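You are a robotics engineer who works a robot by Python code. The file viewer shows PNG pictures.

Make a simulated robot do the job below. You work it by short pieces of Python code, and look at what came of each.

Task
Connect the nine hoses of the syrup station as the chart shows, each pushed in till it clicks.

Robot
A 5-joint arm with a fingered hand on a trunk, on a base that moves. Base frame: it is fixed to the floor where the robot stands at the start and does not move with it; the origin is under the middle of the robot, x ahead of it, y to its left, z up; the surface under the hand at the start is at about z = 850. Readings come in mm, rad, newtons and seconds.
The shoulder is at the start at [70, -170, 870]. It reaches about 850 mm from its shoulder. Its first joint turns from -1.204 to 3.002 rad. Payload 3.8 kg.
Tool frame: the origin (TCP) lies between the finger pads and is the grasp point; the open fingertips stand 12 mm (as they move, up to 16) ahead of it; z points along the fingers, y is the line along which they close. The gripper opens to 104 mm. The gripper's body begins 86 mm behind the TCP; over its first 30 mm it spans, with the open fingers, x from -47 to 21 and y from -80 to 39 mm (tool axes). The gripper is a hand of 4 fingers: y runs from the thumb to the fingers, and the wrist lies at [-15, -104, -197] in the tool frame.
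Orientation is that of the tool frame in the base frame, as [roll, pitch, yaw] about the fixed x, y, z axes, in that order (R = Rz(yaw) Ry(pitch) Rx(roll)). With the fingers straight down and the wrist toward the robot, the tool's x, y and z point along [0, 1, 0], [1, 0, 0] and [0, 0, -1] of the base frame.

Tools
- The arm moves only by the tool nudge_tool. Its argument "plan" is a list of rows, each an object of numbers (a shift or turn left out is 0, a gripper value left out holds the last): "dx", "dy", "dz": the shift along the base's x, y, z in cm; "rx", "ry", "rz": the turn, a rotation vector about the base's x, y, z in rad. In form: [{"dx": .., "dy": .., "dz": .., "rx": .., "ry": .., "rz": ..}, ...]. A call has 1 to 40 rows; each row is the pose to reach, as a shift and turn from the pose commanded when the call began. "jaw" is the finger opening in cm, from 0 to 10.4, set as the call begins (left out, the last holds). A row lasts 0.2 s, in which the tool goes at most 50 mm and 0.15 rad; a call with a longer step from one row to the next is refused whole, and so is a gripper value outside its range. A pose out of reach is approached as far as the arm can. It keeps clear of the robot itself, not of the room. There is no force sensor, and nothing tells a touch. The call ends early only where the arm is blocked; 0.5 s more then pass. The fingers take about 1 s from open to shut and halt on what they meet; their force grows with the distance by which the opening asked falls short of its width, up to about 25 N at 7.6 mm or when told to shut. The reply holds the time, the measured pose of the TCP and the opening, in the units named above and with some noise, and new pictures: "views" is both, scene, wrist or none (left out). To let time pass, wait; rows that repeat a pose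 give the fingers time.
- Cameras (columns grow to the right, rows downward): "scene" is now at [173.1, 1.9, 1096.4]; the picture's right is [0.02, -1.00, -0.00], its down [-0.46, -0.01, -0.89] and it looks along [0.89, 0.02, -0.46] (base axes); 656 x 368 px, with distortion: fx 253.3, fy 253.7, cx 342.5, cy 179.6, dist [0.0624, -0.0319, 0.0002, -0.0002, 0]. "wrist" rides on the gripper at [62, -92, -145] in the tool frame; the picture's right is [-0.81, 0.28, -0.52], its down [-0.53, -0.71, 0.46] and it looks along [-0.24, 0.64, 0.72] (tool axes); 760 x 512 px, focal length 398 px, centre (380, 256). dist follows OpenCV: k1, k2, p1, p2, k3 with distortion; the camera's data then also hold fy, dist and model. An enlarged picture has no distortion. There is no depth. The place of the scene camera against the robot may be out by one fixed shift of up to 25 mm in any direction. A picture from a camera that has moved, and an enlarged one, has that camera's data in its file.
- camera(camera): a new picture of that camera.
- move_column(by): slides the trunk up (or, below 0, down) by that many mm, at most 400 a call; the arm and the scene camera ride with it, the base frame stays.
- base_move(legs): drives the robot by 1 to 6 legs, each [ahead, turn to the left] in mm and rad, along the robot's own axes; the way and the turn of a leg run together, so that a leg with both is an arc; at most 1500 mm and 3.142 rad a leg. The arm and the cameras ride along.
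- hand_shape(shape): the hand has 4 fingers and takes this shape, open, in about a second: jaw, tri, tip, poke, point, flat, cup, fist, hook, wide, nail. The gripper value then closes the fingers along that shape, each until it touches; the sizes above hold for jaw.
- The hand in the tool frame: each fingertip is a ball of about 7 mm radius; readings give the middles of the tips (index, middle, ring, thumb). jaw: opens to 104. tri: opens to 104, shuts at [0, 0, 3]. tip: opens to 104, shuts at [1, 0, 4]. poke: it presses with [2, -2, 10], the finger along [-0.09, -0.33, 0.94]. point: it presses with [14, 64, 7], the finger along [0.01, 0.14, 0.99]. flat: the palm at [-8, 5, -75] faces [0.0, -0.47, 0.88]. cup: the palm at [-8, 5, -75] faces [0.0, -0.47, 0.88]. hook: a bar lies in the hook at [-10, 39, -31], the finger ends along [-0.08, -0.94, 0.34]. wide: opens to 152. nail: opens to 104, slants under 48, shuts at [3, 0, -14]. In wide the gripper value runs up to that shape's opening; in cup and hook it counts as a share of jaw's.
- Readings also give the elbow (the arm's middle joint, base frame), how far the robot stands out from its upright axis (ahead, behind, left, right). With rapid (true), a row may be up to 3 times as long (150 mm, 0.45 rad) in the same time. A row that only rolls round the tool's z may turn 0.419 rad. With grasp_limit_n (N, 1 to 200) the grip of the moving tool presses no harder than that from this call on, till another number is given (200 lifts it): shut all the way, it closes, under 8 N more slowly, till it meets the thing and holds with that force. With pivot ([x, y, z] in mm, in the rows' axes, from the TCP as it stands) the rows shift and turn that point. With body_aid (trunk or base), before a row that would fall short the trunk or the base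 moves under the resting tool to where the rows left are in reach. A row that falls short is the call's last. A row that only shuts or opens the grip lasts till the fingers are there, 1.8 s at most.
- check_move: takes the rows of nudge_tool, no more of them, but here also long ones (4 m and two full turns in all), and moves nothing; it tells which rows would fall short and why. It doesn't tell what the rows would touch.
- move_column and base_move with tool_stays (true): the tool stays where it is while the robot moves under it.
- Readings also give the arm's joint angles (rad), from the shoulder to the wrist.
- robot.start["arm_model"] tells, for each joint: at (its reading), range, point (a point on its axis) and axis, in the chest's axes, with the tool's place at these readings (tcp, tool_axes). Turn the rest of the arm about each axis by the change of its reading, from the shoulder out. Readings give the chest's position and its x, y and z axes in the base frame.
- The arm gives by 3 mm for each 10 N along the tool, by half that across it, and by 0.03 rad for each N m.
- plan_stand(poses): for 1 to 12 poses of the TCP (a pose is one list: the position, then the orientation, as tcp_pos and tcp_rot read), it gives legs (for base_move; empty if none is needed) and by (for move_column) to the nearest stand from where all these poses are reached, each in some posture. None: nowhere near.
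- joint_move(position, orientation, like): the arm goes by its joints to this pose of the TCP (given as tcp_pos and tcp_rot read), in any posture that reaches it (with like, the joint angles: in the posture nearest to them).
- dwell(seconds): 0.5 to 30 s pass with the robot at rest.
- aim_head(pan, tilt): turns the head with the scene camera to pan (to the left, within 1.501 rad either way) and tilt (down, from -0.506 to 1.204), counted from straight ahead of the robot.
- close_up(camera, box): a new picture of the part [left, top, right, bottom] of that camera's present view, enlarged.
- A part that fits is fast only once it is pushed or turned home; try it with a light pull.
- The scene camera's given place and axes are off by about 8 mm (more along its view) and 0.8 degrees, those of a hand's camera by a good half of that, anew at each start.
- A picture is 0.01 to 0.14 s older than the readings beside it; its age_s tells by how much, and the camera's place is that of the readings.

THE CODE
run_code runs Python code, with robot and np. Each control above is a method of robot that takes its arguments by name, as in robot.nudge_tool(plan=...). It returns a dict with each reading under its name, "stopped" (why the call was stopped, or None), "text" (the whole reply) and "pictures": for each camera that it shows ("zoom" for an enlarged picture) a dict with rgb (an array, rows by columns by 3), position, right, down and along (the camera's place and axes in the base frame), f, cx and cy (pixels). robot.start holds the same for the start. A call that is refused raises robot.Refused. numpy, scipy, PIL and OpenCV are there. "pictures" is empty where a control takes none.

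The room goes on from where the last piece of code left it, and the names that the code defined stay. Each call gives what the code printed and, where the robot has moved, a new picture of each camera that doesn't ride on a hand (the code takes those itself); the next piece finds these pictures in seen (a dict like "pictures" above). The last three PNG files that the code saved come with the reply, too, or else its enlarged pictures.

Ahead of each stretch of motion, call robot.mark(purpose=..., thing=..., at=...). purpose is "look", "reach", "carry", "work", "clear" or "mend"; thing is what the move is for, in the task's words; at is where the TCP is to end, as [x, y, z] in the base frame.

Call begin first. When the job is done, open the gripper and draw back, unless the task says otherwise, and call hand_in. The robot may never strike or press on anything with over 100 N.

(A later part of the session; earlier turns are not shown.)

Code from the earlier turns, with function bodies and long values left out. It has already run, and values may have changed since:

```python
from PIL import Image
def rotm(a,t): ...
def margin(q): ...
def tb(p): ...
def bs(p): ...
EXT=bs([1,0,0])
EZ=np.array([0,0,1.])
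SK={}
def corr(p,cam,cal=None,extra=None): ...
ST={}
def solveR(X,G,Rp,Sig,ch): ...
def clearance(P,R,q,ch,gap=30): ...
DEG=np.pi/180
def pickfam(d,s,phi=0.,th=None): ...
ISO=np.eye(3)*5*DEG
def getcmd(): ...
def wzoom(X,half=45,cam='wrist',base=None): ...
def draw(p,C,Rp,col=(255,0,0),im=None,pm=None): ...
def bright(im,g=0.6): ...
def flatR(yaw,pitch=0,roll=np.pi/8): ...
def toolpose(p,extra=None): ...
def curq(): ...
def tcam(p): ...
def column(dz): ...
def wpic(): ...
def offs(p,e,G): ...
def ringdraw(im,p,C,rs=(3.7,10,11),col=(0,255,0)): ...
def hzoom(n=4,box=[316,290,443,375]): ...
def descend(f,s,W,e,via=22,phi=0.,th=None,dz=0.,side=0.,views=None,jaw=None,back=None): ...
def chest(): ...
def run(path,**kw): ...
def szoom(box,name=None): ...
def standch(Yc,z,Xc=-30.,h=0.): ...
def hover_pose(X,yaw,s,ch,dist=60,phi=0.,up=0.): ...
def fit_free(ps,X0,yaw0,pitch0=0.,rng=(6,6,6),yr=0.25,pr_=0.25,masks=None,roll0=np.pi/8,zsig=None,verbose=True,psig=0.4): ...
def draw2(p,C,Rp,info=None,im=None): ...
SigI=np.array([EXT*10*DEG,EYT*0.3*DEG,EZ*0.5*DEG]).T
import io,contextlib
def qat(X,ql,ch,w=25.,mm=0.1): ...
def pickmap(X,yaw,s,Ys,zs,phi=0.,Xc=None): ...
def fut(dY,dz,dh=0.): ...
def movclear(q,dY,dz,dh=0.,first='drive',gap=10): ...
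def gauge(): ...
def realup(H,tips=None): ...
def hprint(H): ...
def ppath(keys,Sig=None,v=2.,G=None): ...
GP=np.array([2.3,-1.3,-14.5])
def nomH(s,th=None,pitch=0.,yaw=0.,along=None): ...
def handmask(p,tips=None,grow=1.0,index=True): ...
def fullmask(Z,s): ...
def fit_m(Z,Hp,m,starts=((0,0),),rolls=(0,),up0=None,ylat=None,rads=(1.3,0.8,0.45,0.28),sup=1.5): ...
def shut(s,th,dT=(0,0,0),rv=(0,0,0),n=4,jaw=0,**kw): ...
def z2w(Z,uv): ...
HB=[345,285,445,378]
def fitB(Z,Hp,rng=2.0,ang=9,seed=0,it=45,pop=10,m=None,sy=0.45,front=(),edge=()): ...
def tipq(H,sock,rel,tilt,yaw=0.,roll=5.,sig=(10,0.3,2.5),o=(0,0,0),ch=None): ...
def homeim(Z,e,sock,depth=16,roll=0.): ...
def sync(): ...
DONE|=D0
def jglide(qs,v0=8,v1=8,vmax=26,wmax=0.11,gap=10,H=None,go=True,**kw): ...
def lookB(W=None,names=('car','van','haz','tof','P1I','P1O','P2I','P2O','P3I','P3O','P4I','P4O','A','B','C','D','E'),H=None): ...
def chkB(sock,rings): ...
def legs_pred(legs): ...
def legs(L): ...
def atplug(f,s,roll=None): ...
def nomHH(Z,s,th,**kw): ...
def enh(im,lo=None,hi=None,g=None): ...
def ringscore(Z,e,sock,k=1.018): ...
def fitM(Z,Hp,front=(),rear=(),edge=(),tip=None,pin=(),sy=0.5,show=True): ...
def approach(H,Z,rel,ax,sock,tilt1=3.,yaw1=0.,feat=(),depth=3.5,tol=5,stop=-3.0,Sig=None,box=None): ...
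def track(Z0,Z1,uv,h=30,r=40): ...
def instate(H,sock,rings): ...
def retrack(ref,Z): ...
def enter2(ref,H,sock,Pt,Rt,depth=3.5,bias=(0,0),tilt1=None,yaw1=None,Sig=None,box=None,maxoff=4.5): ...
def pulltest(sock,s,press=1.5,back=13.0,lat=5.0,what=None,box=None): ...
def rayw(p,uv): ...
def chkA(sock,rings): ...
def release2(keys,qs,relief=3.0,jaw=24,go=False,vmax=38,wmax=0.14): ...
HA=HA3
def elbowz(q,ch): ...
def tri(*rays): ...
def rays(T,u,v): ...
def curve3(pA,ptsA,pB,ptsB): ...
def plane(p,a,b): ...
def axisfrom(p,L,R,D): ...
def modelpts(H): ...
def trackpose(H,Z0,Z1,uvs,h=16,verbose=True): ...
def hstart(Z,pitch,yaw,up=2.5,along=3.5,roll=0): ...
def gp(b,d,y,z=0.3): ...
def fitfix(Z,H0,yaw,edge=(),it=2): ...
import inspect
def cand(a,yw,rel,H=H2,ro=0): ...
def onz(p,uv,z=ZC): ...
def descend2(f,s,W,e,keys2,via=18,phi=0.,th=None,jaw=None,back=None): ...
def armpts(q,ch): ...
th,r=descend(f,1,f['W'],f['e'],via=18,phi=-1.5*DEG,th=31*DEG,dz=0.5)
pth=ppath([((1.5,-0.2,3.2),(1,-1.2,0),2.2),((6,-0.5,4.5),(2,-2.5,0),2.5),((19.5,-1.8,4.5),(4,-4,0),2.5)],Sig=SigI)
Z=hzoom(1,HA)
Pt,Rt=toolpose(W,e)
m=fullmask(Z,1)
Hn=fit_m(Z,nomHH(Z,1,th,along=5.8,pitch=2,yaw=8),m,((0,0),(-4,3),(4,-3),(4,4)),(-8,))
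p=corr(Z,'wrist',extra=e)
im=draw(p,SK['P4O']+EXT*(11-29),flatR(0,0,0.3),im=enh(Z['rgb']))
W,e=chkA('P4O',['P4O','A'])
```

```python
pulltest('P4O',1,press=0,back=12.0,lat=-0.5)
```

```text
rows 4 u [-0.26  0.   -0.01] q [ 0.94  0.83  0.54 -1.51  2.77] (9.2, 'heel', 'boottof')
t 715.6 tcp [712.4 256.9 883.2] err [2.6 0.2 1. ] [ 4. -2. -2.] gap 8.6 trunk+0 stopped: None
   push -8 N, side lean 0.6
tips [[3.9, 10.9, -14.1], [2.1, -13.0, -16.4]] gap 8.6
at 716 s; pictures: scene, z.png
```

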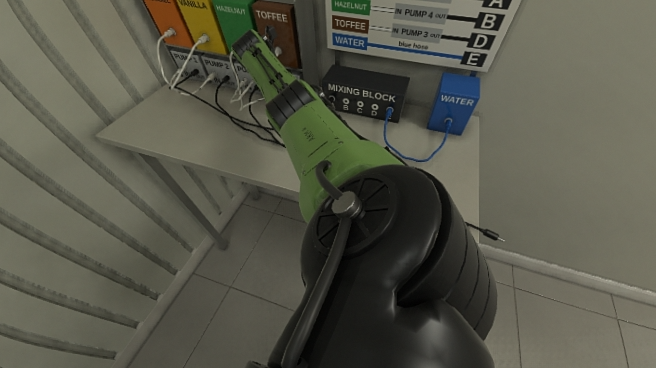

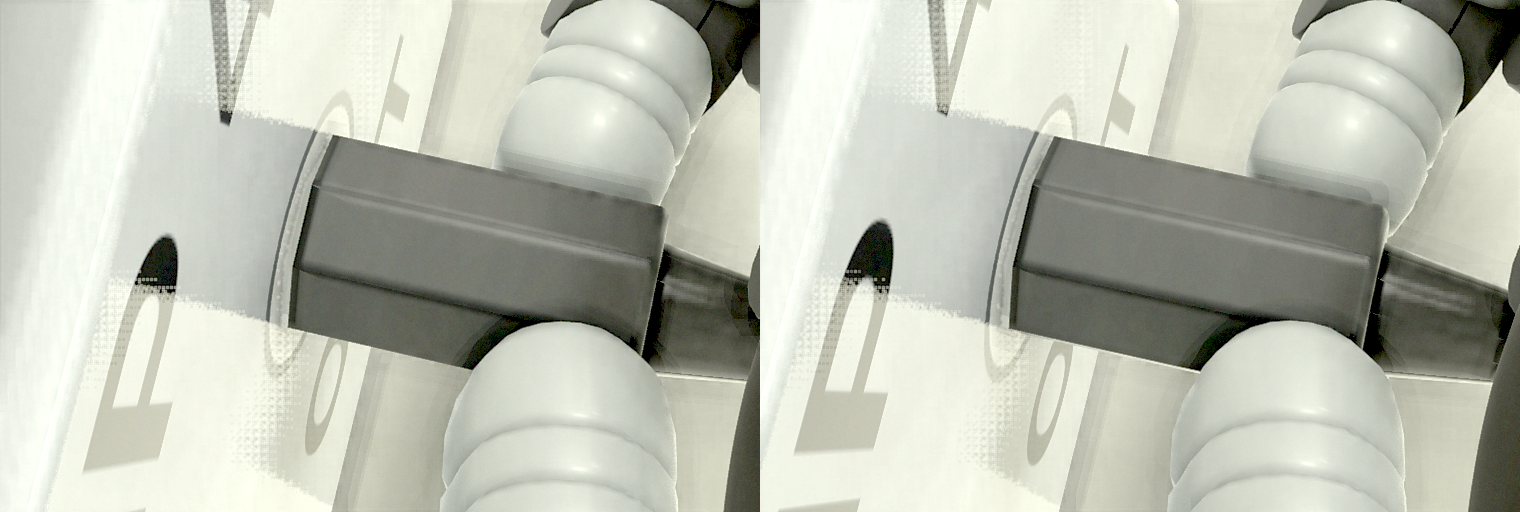

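```python
DONE.add('P4O')
z=szoom([450,205,540,256]);pz=corr(z,'scene');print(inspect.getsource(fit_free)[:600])
X0=onz(corr(robot.camera(camera='scene')['pictures']['scene']|{'hd':ST['xyh'][2]},'scene'),(491,234));print(X0)
f=fit_free([pz],X0,-100*DEG,0.,rng=(10,10,8),yr=0.3,pr_=0.25,masks=[None],zsig=3)
Image.fromarray(draw(pz,f['C'],f['R'],im=bright(z['rgb'],0.7))).save('z.png')
C=tb(f['C']);pickmap(C,f['yaw'],-1,range(-620,-200,25),range(1400,1486,12),2.3*DEG)
```

```text
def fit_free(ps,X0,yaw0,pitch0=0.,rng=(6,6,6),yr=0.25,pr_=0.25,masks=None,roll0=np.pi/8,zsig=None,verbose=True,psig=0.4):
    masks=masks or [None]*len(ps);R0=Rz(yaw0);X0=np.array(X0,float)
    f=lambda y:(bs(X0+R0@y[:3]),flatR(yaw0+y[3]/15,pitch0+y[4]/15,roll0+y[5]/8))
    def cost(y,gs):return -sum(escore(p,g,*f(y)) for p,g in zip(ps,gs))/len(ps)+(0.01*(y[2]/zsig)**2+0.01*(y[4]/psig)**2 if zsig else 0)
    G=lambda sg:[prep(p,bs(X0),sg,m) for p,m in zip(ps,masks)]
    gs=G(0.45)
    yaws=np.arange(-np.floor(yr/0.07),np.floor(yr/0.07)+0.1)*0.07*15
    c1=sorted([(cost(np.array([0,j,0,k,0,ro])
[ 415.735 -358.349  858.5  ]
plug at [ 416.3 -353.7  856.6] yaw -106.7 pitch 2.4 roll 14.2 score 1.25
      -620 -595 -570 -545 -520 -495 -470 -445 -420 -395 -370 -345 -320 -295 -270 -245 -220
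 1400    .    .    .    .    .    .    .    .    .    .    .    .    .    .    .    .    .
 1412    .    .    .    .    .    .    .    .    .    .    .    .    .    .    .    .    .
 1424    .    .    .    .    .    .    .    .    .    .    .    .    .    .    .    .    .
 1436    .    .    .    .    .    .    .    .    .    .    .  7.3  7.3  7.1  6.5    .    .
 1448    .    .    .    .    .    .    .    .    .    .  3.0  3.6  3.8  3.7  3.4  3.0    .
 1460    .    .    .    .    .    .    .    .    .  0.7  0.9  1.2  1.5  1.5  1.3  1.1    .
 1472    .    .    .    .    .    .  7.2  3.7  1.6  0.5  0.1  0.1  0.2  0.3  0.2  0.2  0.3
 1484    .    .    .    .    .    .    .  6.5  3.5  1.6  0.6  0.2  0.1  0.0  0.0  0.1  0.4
at 716 s; pictures: z.png
```

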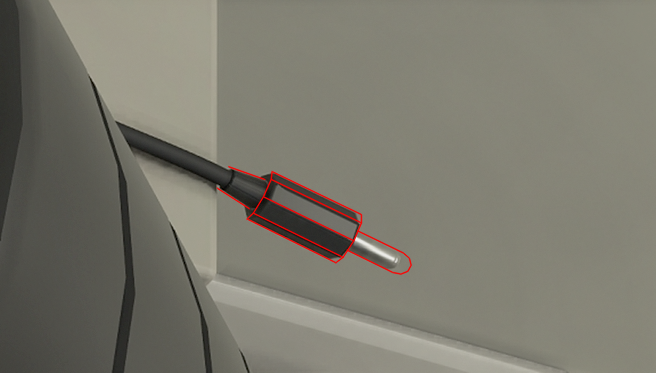

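```python
He=nomH(-1,35.6*DEG,pitch=-8,yaw=2);Hf=nomH(-1,35.6*DEG,pitch=4)
def insmap(sock,Ys,zs,Xc=-18,roll=0):
    print('      '+' '.join('%9d'%y for y in Ys))
    for z in zs:
        row=[]
        for y in Ys:
            ch=standch(y,z,Xc)
            with contextlib.redirect_stdout(io.StringIO()):a=tipq(He,sock,(-10,0,0),4,roll=roll,sig=(10,0.3,1),ch=ch);b=tipq(Hf,sock,(22,0,0),0,roll=roll,sig=(10,0.3,1),ch=ch)
            if a is None or b is None or min(margin(a['q']),margin(b['q']))<0.08 or max(a['q'][1],b['q'][1])>1.42:row.append('        .')
            else:row.append('%3d/%3d%2s'%(round(roll+a['u'][0]*10),round(roll+b['u'][0]*10),'!' if min(a['q'][2],b['q'][2])<0.45 else ''))
        print('%5d '%z+' '.join(row))
insmap('B',range(-340,-100,25),range(1290,1486,20))
```

```text
-340      -315      -290      -265      -240      -215      -190      -165      -140      -115
 1290  18/ 16    12/ 11     5/  6           .         .         .         .         .         .         .
 1310  20/ 17    15/ 13     9/  8     2/  3           .         .         .         .         .         .
 1330  22/ 19    17/ 14    12/ 10     6/  5     0/  0           .         .         .         .         .
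 1350  24/ 21    19/ 16    14/ 11     9/  7     4/  2    -1/ -2    -7/ -7           .         .         .
 1370         .  21/ 18    16/ 13    11/  8     6/  4     2/  0    -3/ -4    -8/ -9   -13/-13           .
 1390         .         .  19/ 16    13/ 11     9/  6     4/  2     0/ -2    -4/ -6    -8/-10   -12/-14  
 1410         .         .         .  17/ 15    12/  9     7/  4     3/  0    -1/ -3    -5/ -7    -9/-11  
 1430         .         .         .         .         .  10/  8     6/  3     2/ -1    -2/ -5    -6/ -8  
 1450         .         .         .         .         .         .         .   5/  4     1/ -1    -2/ -5  
 1470         .         .         .         .         .         .         .         .         .         .
at 716 s; pictures: none, as the robot has not moved
```

```python
ch=chest();q0=curq();print(tb(ST['R'][:,2]).round(2))
v1=qat((660,215,945),q0+np.array([-0.2,0.05,0.35,-0.3,-0.15]),ch);qe=qat((620,170,975),q0+np.array([-0.5,0.12,0.8,-0.35,-0.45]),ch)
pth=release2([np.array([-9,-7,13])],[v1,qe],relief=2.5)
print(movclear(qe,0,283,gap=24))
```

```text
[ 0.53  0.42 -0.74]
rows 11 min clear (12.5, 'thBase', 'boottof') min margin 0.10
   [707. 251. 895.] [ 0.94  0.84  0.52 -1.5   2.76] theta 32 (-7.3, 'ringKn', 'bootP4O')
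   [704. 249. 898.] [ 0.93  0.84  0.55 -1.53  2.77] theta 32 (-2.6, 'ringKn', 'bootP4O')
   [696. 243. 911.] [ 0.89  0.84  0.66 -1.64  2.78] theta 32 (4.7, 'thBase', 'boottof')
   [686. 235. 924.] [ 0.81  0.85  0.81 -1.75  2.75] theta 33 (12.5, 'thBase', 'boottof')
   [675. 225. 934.] [ 0.73  0.87  0.96 -1.85  2.7 ] theta 33 (27.0, 'thMP', 'boottof')
   [665. 218. 941.] [ 0.63  0.89  1.11 -1.9   2.65] theta 33 (36.9, 'thMP', 'boottof')
   [660. 216. 947.] [ 0.54  0.91  1.23 -1.91  2.6 ] theta 34 (46.6, 'thMP', 'boottof')
   [656. 211. 954.] [ 0.45  0.94  1.35 -1.91  2.54] theta 34 (52.0, 'thIP', 'boottof')
   [651. 204. 959.] [ 0.36  0.98  1.45 -1.91  2.49] theta 34 (59.9, 'thIP', 'boottof')
   [646. 196. 964.] [ 0.27  1.02  1.54 -1.91  2.44] theta 35 (67.4, 'idxDIP', 'mix')
   [640. 189. 969.] [ 0.19  1.06  1.62 -1.91  2.39] theta 35 (72.5, 'idxDIP', 'mix')
   [633. 182. 972.] [ 0.11  1.1   1.69 -1.91  2.34] theta 35 (79.2, 'idxDIP', 'mix')
   [626. 176. 973.] [ 0.03  1.14  1.76 -1.91  2.29] theta 36 (86.6, 'idxDIP', 'mix')
   [623. 173. 973.] [-0.    1.16  1.78 -1.91  2.27] theta 36 (89.4, 'idxDIP', 'mix')
every row is in reach
(89.4, 'idxDIP', 'mix')
at 716 s; pictures: scene
```

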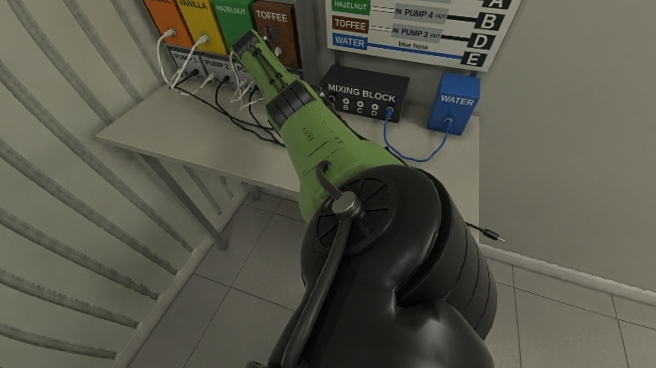

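```python
robot.mark(purpose='clear',thing='black hose plug in PUMP 4 OUT',at=[float(v) for v in pth[-1]['P']])
run(pth,jaw=24)
THING='black hose plug to B'
robot.mark(purpose='reach',thing=THING,at=[float(v) for v in bs([417,-348,915])])
column(1474-ST['CP'][2]);sync()
```

```text
t 719.0 tcp [631.  175.1 962. ] err [-0.3 -0.   0.4] [-4. -2. -1.] gap 25.2 trunk+0 stopped: None
   push 0 N, side lean 0.0
t 722.6 chest z 1474.7 tcp [ 630.1  174.7 1242.7] tcp-cmd (array([-1. , -0.8, -1.1]), array([-3., -1., -3.])) None
cmd drift [ 0.2 -0.   0.5]
at 723 s; pictures: scene
```

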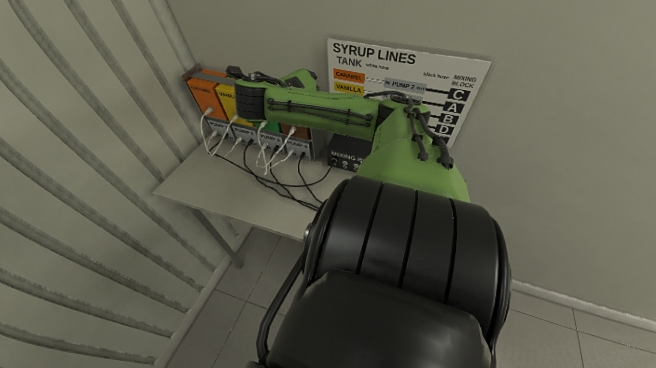

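```python
ch=chest();hv,fin=hover_pose((416,-352,855),-107*DEG,-1,ch,dist=0,up=55,phi=2.3*DEG);print(curq().round(2),hv['q'].round(2),fin['q'].round(2),fin['u'].round(1))
qh=hv['q'].copy();qh[3]=max(qh[3],-1.93)
jglide([qh],go=False,gap=24,v0=16,v1=14,vmax=46,wmax=0.145)
W=wpic();Image.fromarray(enh(W['rgb'])).save('w.png')
```

```text
[ 0.    1.16  1.78 -1.91  2.27] [-1.09  0.57  1.72 -1.41  2.07] [-0.89  0.48  1.45 -1.35  1.92] [-0.  -0.  -0.1]
rows 19 min clear (50.6, 'thDist', 'table') min margin 0.06
   [ 621.  172. 1247.] [-0.01  1.15  1.78 -1.9   2.27] 
   [ 606.  147. 1177.] [-0.14  1.08  1.77 -1.84  2.24] 
   [ 586.  104. 1102.] [-0.28  1.01  1.77 -1.78  2.22] 
   [ 563.   49. 1038.] [-0.42  0.93  1.76 -1.72  2.19] 
   [538. -18. 985.] [-0.55  0.86  1.75 -1.65  2.17] 
   [511. -92. 946.] [-0.68  0.79  1.74 -1.59  2.14] 
   [ 483. -172.  920.] [-0.82  0.72  1.74 -1.53  2.12] 
   [ 453. -254.  907.] [-0.94  0.65  1.73 -1.47  2.09] 
   [ 426. -325.  908.] [-1.05  0.59  1.73 -1.42  2.07] 
   [ 418. -346.  910.] [-1.09  0.57  1.72 -1.41  2.07] 
every row is in reach
at 723 s; pictures: scene, w.png
```

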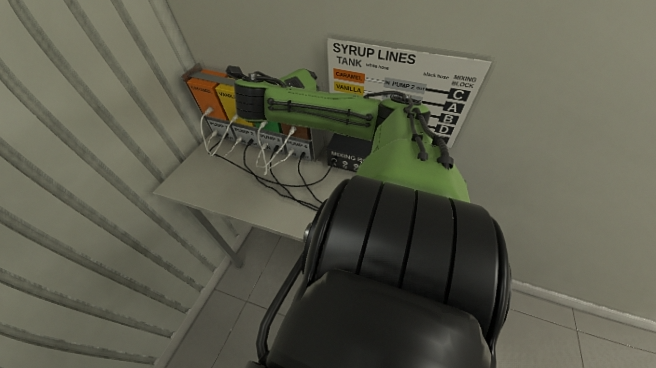

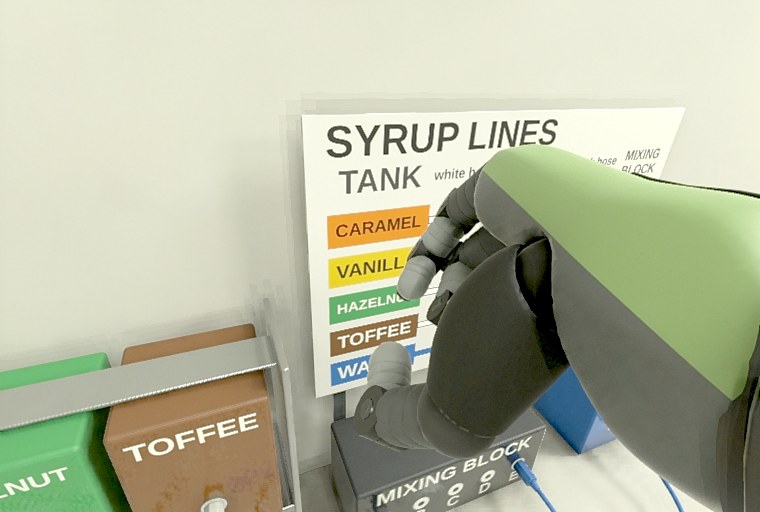

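```python
hv,fin=hover_pose((416,-352,855),-107*DEG,-1,ch,dist=0,up=48,phi=2.3*DEG);qh=hv['q']
qv=qat((500,-150,975),curq()*0.3+qh*0.7,ch)
jglide([qv,qh],gap=24,v0=16,v1=14,vmax=46,wmax=0.145)
W=wpic();p0=corr(W,'wrist');im=enh(W['rgb']);draw(p0,f['C'],f['R'],im=im);Image.fromarray(im).save('w.png')
```

```text
rows 18 min clear (47.9, 'thDist', 'table') min margin 0.09
t 727.0 tcp [ 417.5 -357.   892.4] err [ 0.2 -1.1  0.4] [ 0. -1. -1.] gap 25.2 trunk+0 stopped: None
   push -0 N, side lean -0.1
at 727 s; pictures: scene, w.png
```

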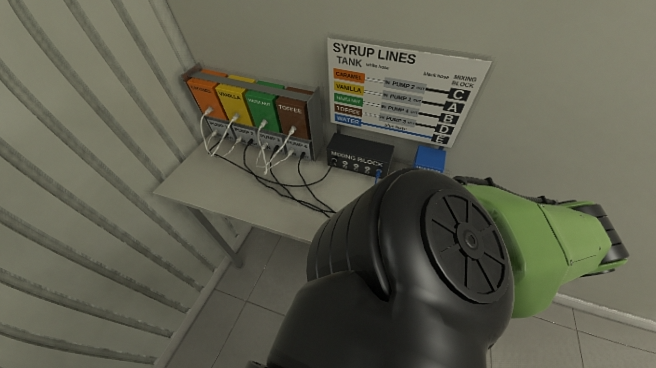

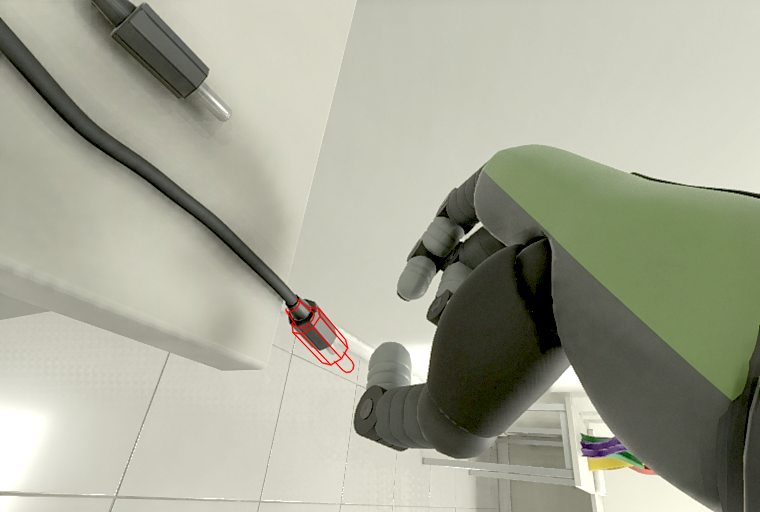

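```python
Zk=wzoom(f['C'],36,base=W);pk=corr(Zk,'wrist')
best=None
for pt in (-0.35,-0.15):
    g=fit_free([pk],np.array([418,-352,853.]),-107*DEG,pt,rng=(8,8,8),yr=0.2,pr_=0.2,masks=[handmask(Zk)],zsig=None)
    print(tb(g['C']).round(1),g.keys())
    if pt==-0.35:g1=g
Image.fromarray(np.hstack([draw(pk,g1['C'],g1['R'],im=enh(Zk['rgb'])),draw(pk,g['C'],g['R'],im=enh(Zk['rgb']))])).save('w.png')
Image.fromarray(np.hstack([draw(pz,g1['C'],g1['R'],im=bright(z['rgb'],0.7)),draw(pz,g['C'],g['R'],im=bright(z['rgb'],0.7))])).save('z.png')
```

```text
plug at [ 421.4 -347.8  854.2] yaw -92.7 pitch -16.0 roll 1.2 score 0.96
[ 421.4 -347.8  854.2] dict_keys(['C', 'R', 'X', 'yaw', 'pitch', 'roll', 'sc'])
plug at [ 423.1 -356.1  849.1] yaw -98.8 pitch -9.3 roll 18.1 score 1.83
[ 423.1 -356.1  849.1] dict_keys(['C', 'R', 'X', 'yaw', 'pitch', 'roll', 'sc'])
at 727 s; pictures: w.png, z.png
```

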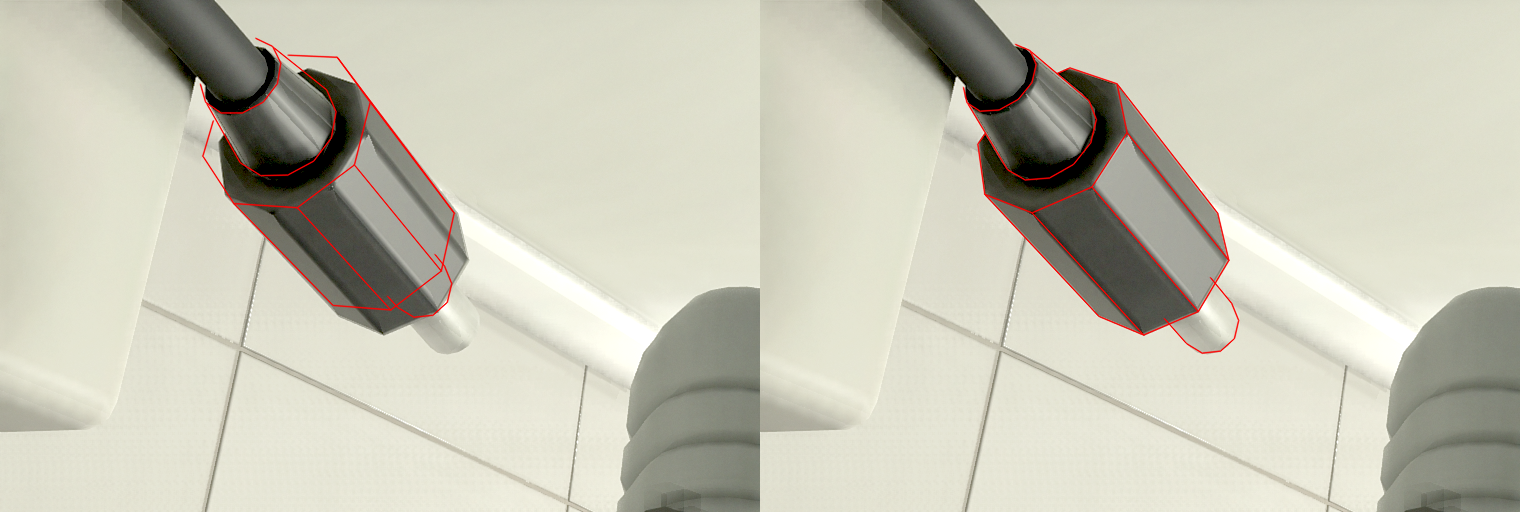

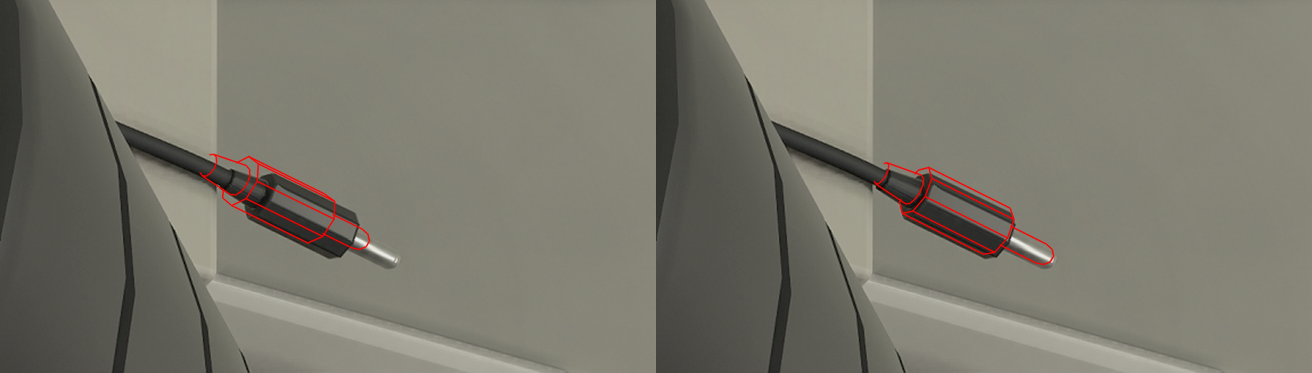

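```python
d=g['R'][:,0];ch=chest()
for th_ in (33,36,39,42):
    fam=pickfam(d,-1,2.3*DEG,th_*DEG);q=solveR(g['C']-d*6,GP,*fam,ch)
    print(th_,'th %.1f'%(np.arcsin(q['R'][:,2]@d)/DEG),(q['u']*[3,1,1.5]).round(1),q['q'].round(2),clearance(q['P'],q['R'],q['q'],ch,24),clearance(q['P'],q['R'],q['q'],ch,10),'y.d %.1f'%(np.arcsin(q['R'][:,1]@d)/DEG))
print(tb(offs(W,np.zeros(6),GP)[0]).round(1))
```

```text
33 th 40.4 [-7.6 -3.4 -6.1] [-0.93  0.5   1.45 -1.22  1.94] (-1.6, 'thDist', 'table') (-0.4, 'thDist', 'table') y.d 5.9
36 th 41.8 [-6.  -3.1 -5.9] [-0.92  0.5   1.44 -1.24  1.91] (-1.8, 'thDist', 'table') (-0.6, 'thDist', 'table') y.d 5.6
39 th 43.4 [-4.6 -2.8 -5.6] [-0.9   0.49  1.43 -1.27  1.89] (-2.0, 'thDist', 'table') (-0.8, 'thDist', 'table') y.d 5.4
42 th 45.1 [-3.3 -2.5 -5.3] [-0.89  0.49  1.42 -1.3   1.86] (-2.2, 'thDist', 'table') (-0.9, 'thIP', 'table') y.d 5.2
[-0.9 -0.2 -0.1]
at 727 s; pictures: none, as the robot has not moved
```

```python
for dz in (-30,-45,-60,-75,-90):
    c2=fut(0,dz)
    for ph in (-4,):
      for th_ in (36,):
        fam=pickfam(d,-1,ph*DEG,th_*DEG);q=solveR(g['C']-d*6,GP,*fam,c2)
        if q is None:print(dz,'none');continue
        q2=solveR(g['C']-d*6+EZ*25,GP,*fam,c2)
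        print(dz,ph,th_,'th %.1f'%(np.arcsin(q['R'][:,2]@d)/DEG),(q['u']*[3,1,1.5]).round(1),q['q'].round(2),clearance(q['P'],q['R'],q['q'],c2,24),clearance(q['P'],q['R'],q['q'],c2,10),None if q2 is None else q2['q'].round(2))
```

```text
-30 -4 36 th 37.4 [-1.4 -0.3 -0.6] [-1.09  0.57  1.61 -1.14  1.97] (2.2, 'thDist', 'table') (2.7, 'thDist', 'table') [-1.18  0.62  1.72 -1.16  2.05]
-45 -4 36 th 36.5 [-0.6 -0.1 -0.2] [-1.14  0.6   1.68 -1.15  2.02] (2.4, 'thDist', 'table') (2.8, 'thDist', 'table') [-1.24  0.66  1.78 -1.16  2.1 ]
-60 -4 36 th 35.7 [0.3 0.1 0.1] [-1.2   0.63  1.74 -1.16  2.07] (2.6, 'thDist', 'table') (3.0, 'thDist', 'table') [-1.3   0.7   1.84 -1.17  2.16]
-75 -4 36 th 34.9 [1.2 0.2 0.4] [-1.26  0.67  1.8  -1.16  2.12] (2.7, 'thDist', 'table') (3.2, 'thDist', 'table') [-1.36  0.74  1.89 -1.17  2.23]
-90 -4 36 th 34.1 [1.9 0.2 0.6] [-1.32  0.71  1.86 -1.17  2.18] (2.9, 'thDist', 'table') (3.3, 'thDist', 'table') [-1.42  0.79  1.95 -1.17  2.29]
at 727 s; pictures: none, as the robot has not moved
```

```python
for dz in (0,):
    c2=fut(0,dz)
    for ph in (-4,-7,-10,-13):
      for th_ in (36,39):
        fam=pickfam(d,-1,ph*DEG,th_*DEG);q=solveR(g['C']-d*6,GP,*fam,c2)
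        if q is None:print(dz,'none');continue
        q2=solveR(g['C']-d*6-q['R'][:,2]*16,GP,*fam,c2)
        print(dz,ph,th_,'th %.1f'%(np.arcsin(q['R'][:,2]@d)/DEG),(q['u']*[3,1,1.5]).round(1),q['q'].round(2),clearance(q['P'],q['R'],q['q'],c2,24),clearance(q['P'],q['R'],q['q'],c2,10),None if q2 is None else q2['q'].round(2))
print(curq().round(2))
```

```text
0 -4 36 th 38.8 [-3.  -0.9 -1.6] [-0.98  0.52  1.47 -1.11  1.89] (1.9, 'thDist', 'table') (2.4, 'thDist', 'table') [-1.02  0.55  1.54 -1.13  1.93]
0 -4 39 th 40.8 [-2.  -0.7 -1.3] [-0.96  0.51  1.46 -1.15  1.86] (1.7, 'thDist', 'table') (2.2, 'thDist', 'table') [-1.01  0.54  1.53 -1.17  1.89]
0 -7 36 th 36.3 [-0.4 -0.1 -0.2] [-1.02  0.53  1.48 -1.03  1.9 ] (3.8, 'thDist', 'table') (3.8, 'thDist', 'table') [-1.06  0.56  1.55 -1.04  1.94]
0 -7 39 th 38.5 [0.5 0.1 0.3] [-1.    0.53  1.47 -1.06  1.86] (3.6, 'thDist', 'table') (3.7, 'thDist', 'table') [-1.05  0.56  1.55 -1.08  1.91]
0 -10 36 th 33.5 [2.7 0.5 0.9] [-1.05  0.54  1.48 -0.93  1.91] (5.6, 'thDist', 'table') (5.3, 'thDist', 'table') [-1.1   0.58  1.55 -0.94  1.97]
0 -10 39 th 35.6 [3.7 0.8 1.4] [-1.04  0.54  1.48 -0.97  1.88] (5.5, 'thDist', 'table') (5.2, 'thDist', 'table') [-1.09  0.57  1.55 -0.97  1.93]
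0 -13 36 th 30.5 [6.  1.  1.5] [-1.09  0.56  1.48 -0.82  1.93] (6.9, 'idxDIP', 'table') (6.6, 'idxDIP', 'table') [-1.14  0.59  1.54 -0.83  1.99]
0 -13 39 th 32.6 [7.  1.2 2. ] [-1.07  0.55  1.48 -0.86  1.9 ] (6.3, 'idxDIP', 'table') (6.0, 'idxDIP', 'table') [-1.12  0.59  1.55 -0.87  1.95]
[-1.06  0.56  1.69 -1.41  2.05]
at 727 s; pictures: none, as the robot has not moved
```

```python
th,r=descend(g,-1,W,np.zeros(6),via=17,phi=-7*DEG,th=37*DEG,dz=0.0)
Z=hzoom(1,HB);W=wpic();p=corr(Z,'wrist')
g2=fit_free([p],tb(g['C']),g['yaw'],g['pitch'],rng=(4,4,4),yr=0.1,pr_=0.1,masks=[handmask(Z)],zsig=None)
Pt,Rt=toolpose(W,np.zeros(6));print([((Pt+Rt@t_-g2['C'])@g2['R']@rotm(np.array([1.,0,0]),-g2['roll'])).round(1).tolist() for t_ in np.array(ST['tips'])[[0,3]]]);gauge()
print('GP rel plug (tool axes)',(Rt.T@(Pt+Rt@GP-g2['C']+6*g2['R'][:,0])).round(1))
Image.fromarray(np.hstack([enh(W['rgb']),draw(p,g2['C'],g2['R'],im=enh(Z['rgb']))])).save('w.png')
```

```text
theta 36.9 dev [0.1 0.  0. ] off [-0.9 -0.2 -0.1] q [-1.01  0.53  1.48 -1.04  1.89]
rows 5 min clear (3.7, 'thDist', 'table') min margin 0.08
t 728.5 tcp [ 423.4 -358.8  838. ] err [-0.2 -0.1 -0.3] [5. 3. 4.] gap 25.2 trunk+0 stopped: None
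   push -0 N, side lean -0.1
plug at [ 425.2 -357.2  848.6] yaw -98.6 pitch -9.2 roll 17.8 score 1.03
[[-6.4, 20.2, -2.9], [-6.7, -18.8, 2.7]]
tips [[2.3, 19.1, -14.3], [2.2, -20.3, -15.1]] gap 25.2
GP rel plug (tool axes) [ 0.5  0.  -0.1]
at 728 s; pictures: scene, w.png
```

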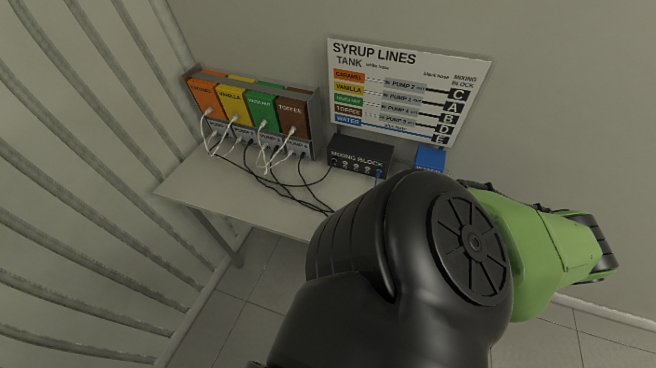

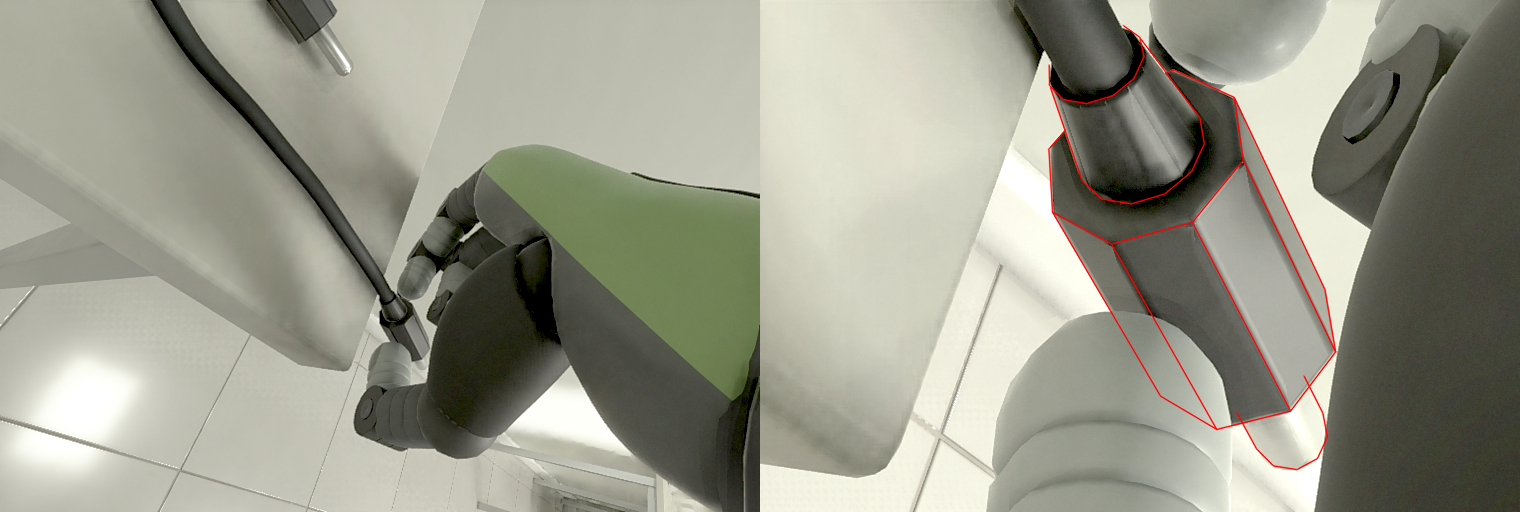

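```python
Z=shut(-1,th,dT=(0,0,-0.3))
H0=fitB(Z,nomHH(Z,-1,th),ang=9,rng=2.5,it=35)
Image.fromarray(np.hstack([H0['im'],enh(Z['rgb'])])).save('w.png')
```

```text
u [-0.1 -0.  -0. ]
t 730.2 tcp [ 423.4 -358.5  838.4] err [-0.2  0.2  0.4] [6. 3. 4.] gap 9.8 trunk+0 stopped: None
   push 1 N, side lean -0.1
tips [[3.3, 11.1, -13.9], [3.3, -12.6, -15.4]] gap 9.8
others [(14.5, [-28.5, -1.6, -0.2]), (11.2, [-28.3, -1.2, 1.5]), (10.7, [-28.1, -0.8, 1.7]), (4.7, [-26.5, -0.8, 5.3])]
in hand: along,side,up [4.38 0.18 4.33] pitch,yaw,roll [-5.5 -1.  -5. ] merit 14.5 tip [-28.5  -1.6  -0.2]
tips rel. plug (along, side, up): index [-5.5 12.1 -4.9] thumb [ -5.9 -11.6  -3.7]
at 730 s; pictures: scene, w.png
```

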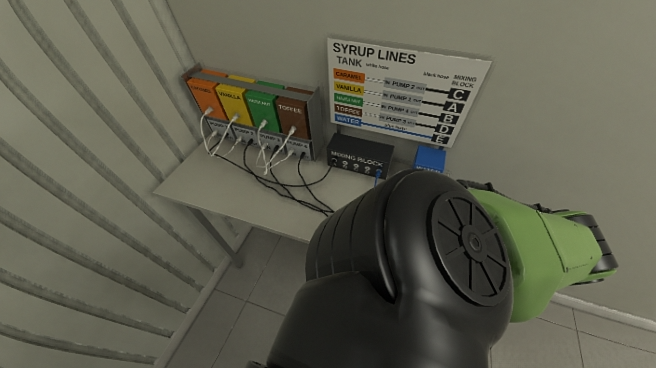

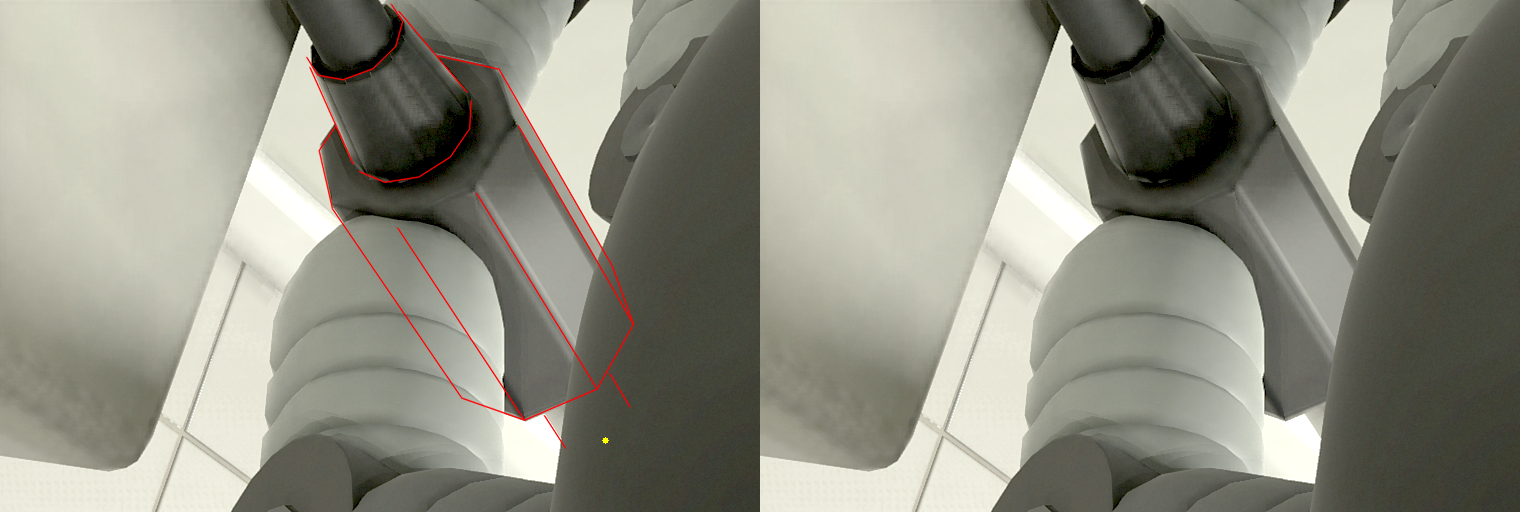

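```python
robot.mark(purpose='mend',thing=THING,at=[float(v) for v in ST['P']+1.5*EZ])
Pc,Rc=getcmd();q=solveR(Pc+Rc@GP+1.5*EZ,GP,Rc,ISO,chest());run([q]*3,jaw=19);gauge()
Z=hzoom(1,HB);W=wpic();p=corr(Z,'wrist')
g2=fit_free([p],tb(g2['C']),g['yaw'],g['pitch'],rng=(4,4,4),yr=0.1,pr_=0.12,masks=[handmask(Z)],zsig=None)
Pt,Rt=toolpose(W,np.zeros(6));print([((Pt+Rt@t_-g2['C'])@g2['R']@rotm(np.array([1.,0,0]),-g2['roll']-7*DEG)).round(1).tolist() for t_ in np.array(ST['tips'])[[0,3]]])
Image.fromarray(np.hstack([enh(Z['rgb']),draw(p,g2['C'],g2['R'],im=enh(Z['rgb']))])).save('w.png')
```

```text
t 731.3 tcp [ 423.6 -358.8  840.8] err [ 0.  -0.1  1.3] [4. 3. 3.] gap 18.8 trunk+0 stopped: None
   push 1 N, side lean -0.1
tips [[3.1, 16.1, -14.2], [2.4, -17.3, -16.0]] gap 18.8
plug at [ 428.7 -361.4  848.4] yaw -98.4 pitch -6.8 roll 11.3 score 0.68
[[-10.7, 12.6, 1.3], [-11.1, -20.8, 3.3]]
at 731 s; pictures: scene, w.png
```

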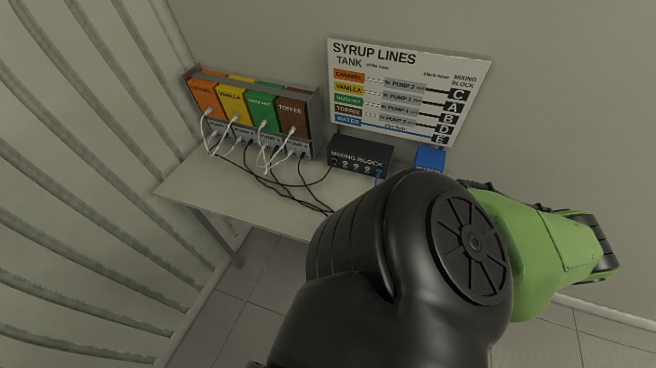

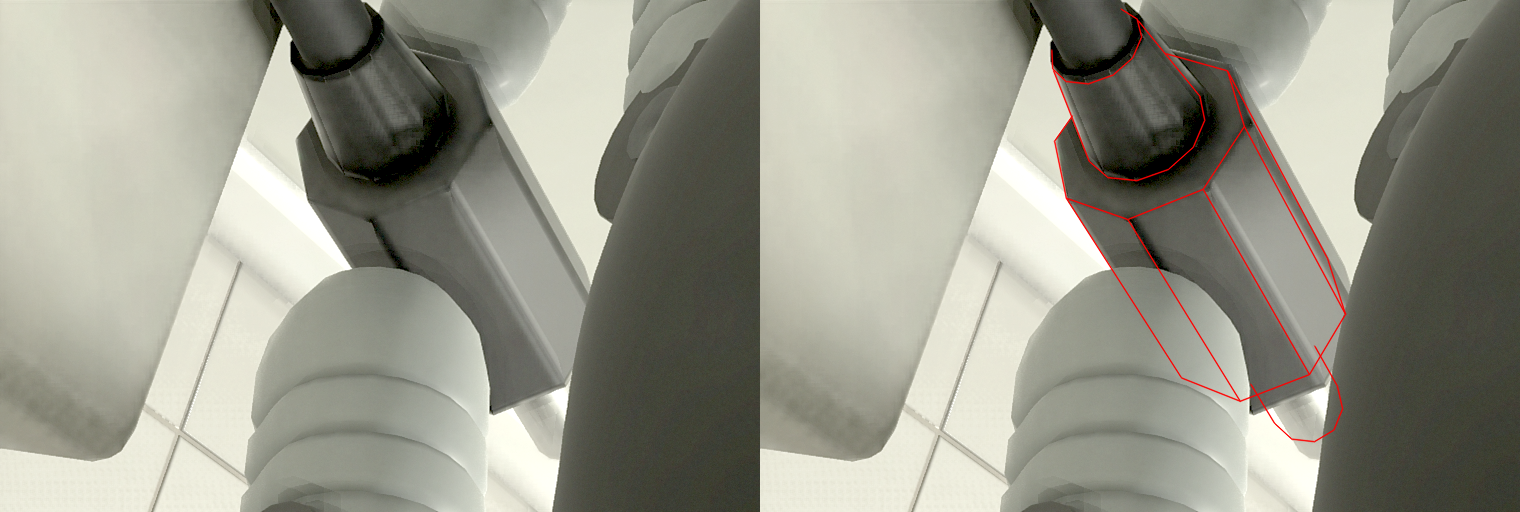

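```python
Z=hzoom(1,HB);Ha=fitB(Z,H0,ang=8,rng=2.5,it=40,sy=5.0,front=[(565,384),(492,412)])
print('world C',tb(Pt+Rt@Ha['C']).round(1),'axis',tb(Rt@Ha['e']).round(3),np.array(ST['tips']).round(1).tolist())
print([tb(Pt+Rt@t_).round(1).tolist() for t_ in np.array(ST['tips'])])
Image.fromarray(np.hstack([enh(wpic()['rgb']),Ha['im']])).save('w.png')
```

```text
others [(17.4, [-26.3, -0.9, 2.2]), (17.4, [-26.2, -0.9, 2.2]), (17.2, [-26.0, -1.1, 1.9]), (17.1, [-27.1, -1.4, 2.3])]
in hand: along,side,up [3.96 0.16 2.3 ] pitch,yaw,roll [-3.   0.5 -4.8] merit 17.4 tip [-26.3  -0.9   2.2]
tips rel. plug (along, side, up): index [-4.4 17.3 -2.8] thumb [ -5.1 -16.1  -0.9]
world C [ 425.5 -355.3  853.8] axis [-0.134 -0.984 -0.115] [[3.1, 16.1, -14.2], [-7.6, -4.0, -54.3], [-24.9, -6.7, -61.8], [2.4, -17.3, -16.0]]
[[442.8, -352.6, 849.4], [429.1, -341.9, 892.1], [426.7, -353.6, 907.0], [410.2, -348.2, 855.4]]
at 731 s; pictures: w.png
```

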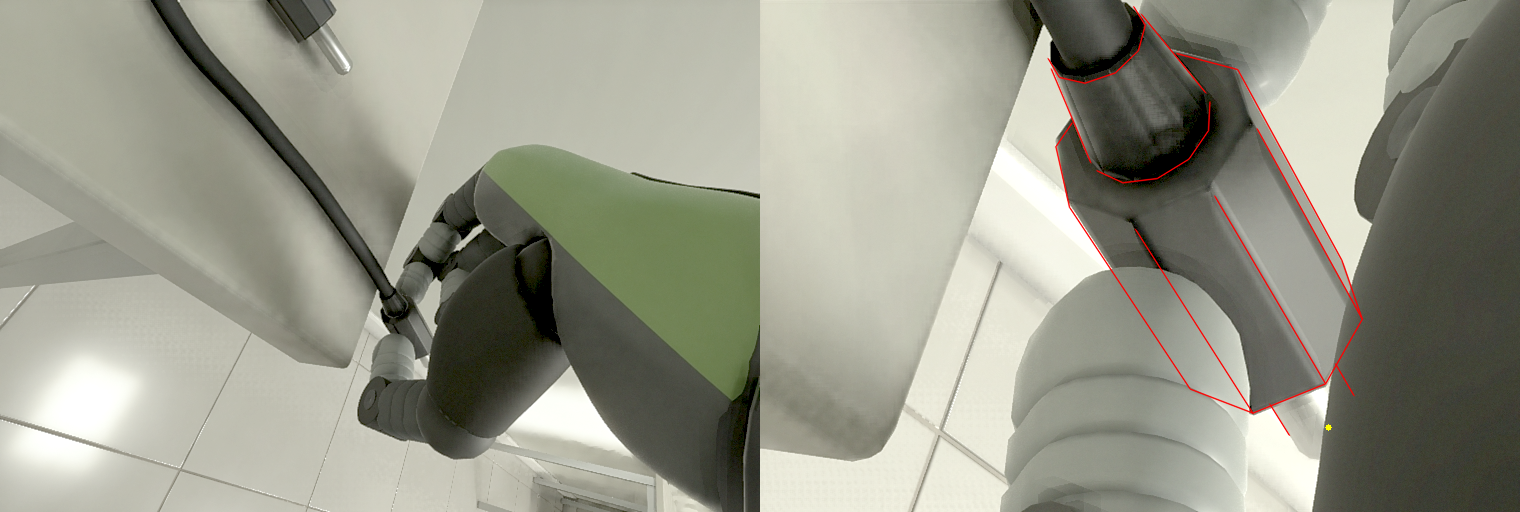

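```python
Z=shut(-1,th,dT=(0.1,0.8,2.2))
H0=fitB(Z,nomHH(Z,-1,th,pitch=-3,along=5),ang=8,rng=2.5,it=35)
Image.fromarray(np.hstack([H0['im'],enh(Z['rgb'])])).save('w.png')
```

```text
u [0.3 0.  0.1]
t 732.6 tcp [ 423.9 -358.   839.6] err [ 0.2 -0.2 -2.1] [-1.  1.  3.] gap 10.5 trunk+0 stopped: None
   push -0 N, side lean -0.1
tips [[3.0, 11.8, -14.7], [2.4, -12.0, -15.6]] gap 10.5
others [(11.7, [-27.0, 0.2, -0.4]), (11.5, [-26.5, 0.6, -0.3]), (7.4, [-27.2, -0.5, 0.2]), (3.6, [-26.5, -1.0, 4.8])]
in hand: along,side,up [2.99 0.72 4.  ] pitch,yaw,roll [ -4.6   1.6 -13.5] merit 11.7 tip [-27.    0.2  -0.4]
tips rel. plug (along, side, up): index [-3.7 12.5 -4. ] thumb [ -4.3 -11.3  -2.8]
at 733 s; pictures: scene, w.png
```

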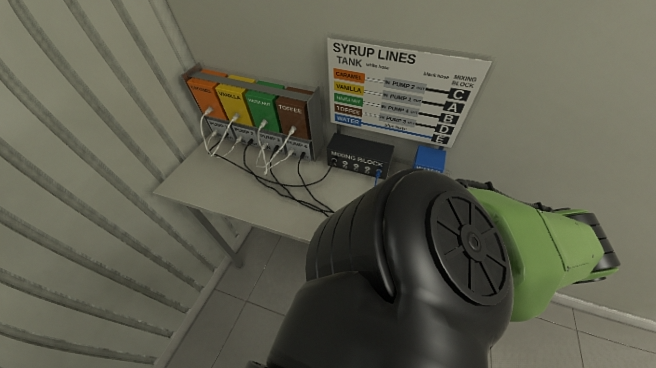

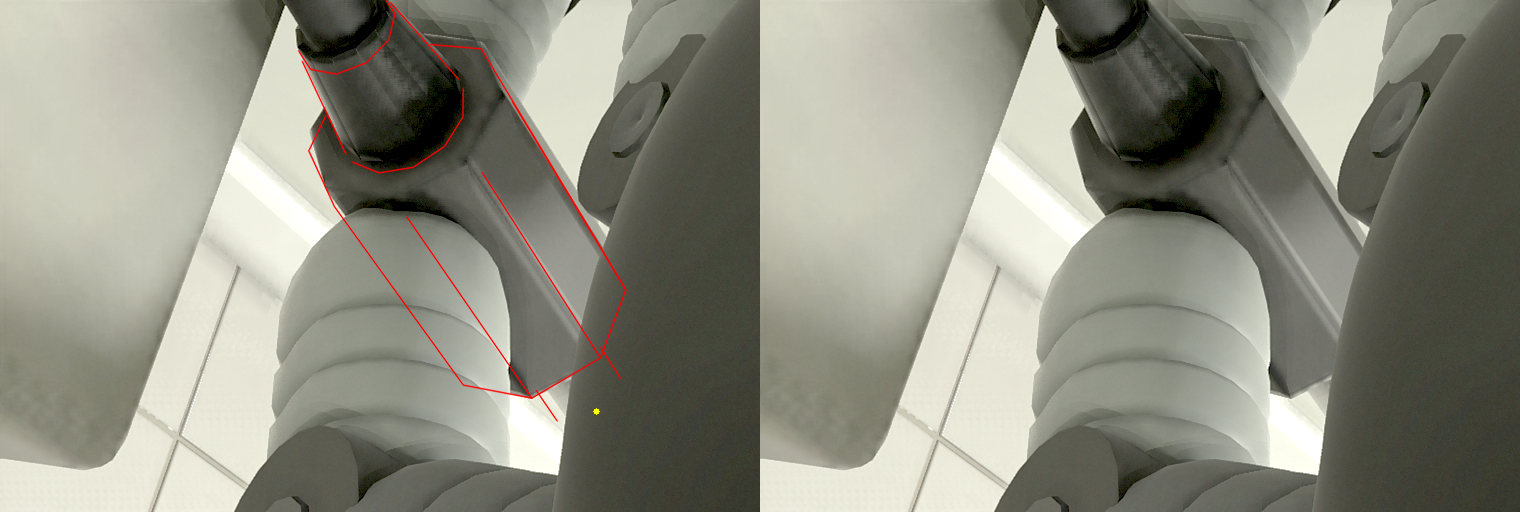

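```python
Z=hzoom(1,HB);Hb=fitB(Z,H0,ang=8,rng=3,it=45,sy=1.5,front=[(533,397)])
W=wpic();Pt,Rt=toolpose(W,np.zeros(6))
print('world C',tb(Pt+Rt@Hb['C']).round(1),'axis',tb(Rt@Hb['e']).round(3),'tool-cmd',tb(Pt-getcmd()[0]).round(1),np.array(ST['tips']).round(1).tolist())
Image.fromarray(np.hstack([enh(W['rgb']),Hb['im']])).save('w.png')
```

```text
others [(12.4, [-28.2, 0.5, 0.4]), (12.3, [-27.9, 0.9, 0.6]), (12.2, [-27.9, 0.4, 0.1]), (12.2, [-27.8, 0.3, 0.0])]
in hand: along,side,up [4.62 1.94 3.21] pitch,yaw,roll [ -6.3  -0.1 -13.3] merit 12.4 tip [-28.3   0.6   0.5]
tips rel. plug (along, side, up): index [-5.7 11.1 -2.9] thumb [ -5.6 -12.7  -1.8]
world C [ 426.6 -355.7  856.4] axis [-0.136 -0.989 -0.056] tool-cmd [ 0.1 -1.2  0.7] [[3.0, 11.8, -14.7], [-7.6, -4.0, -54.3], [-24.9, -6.7, -61.8], [2.4, -12.0, -15.6]]
at 733 s; pictures: w.png
```

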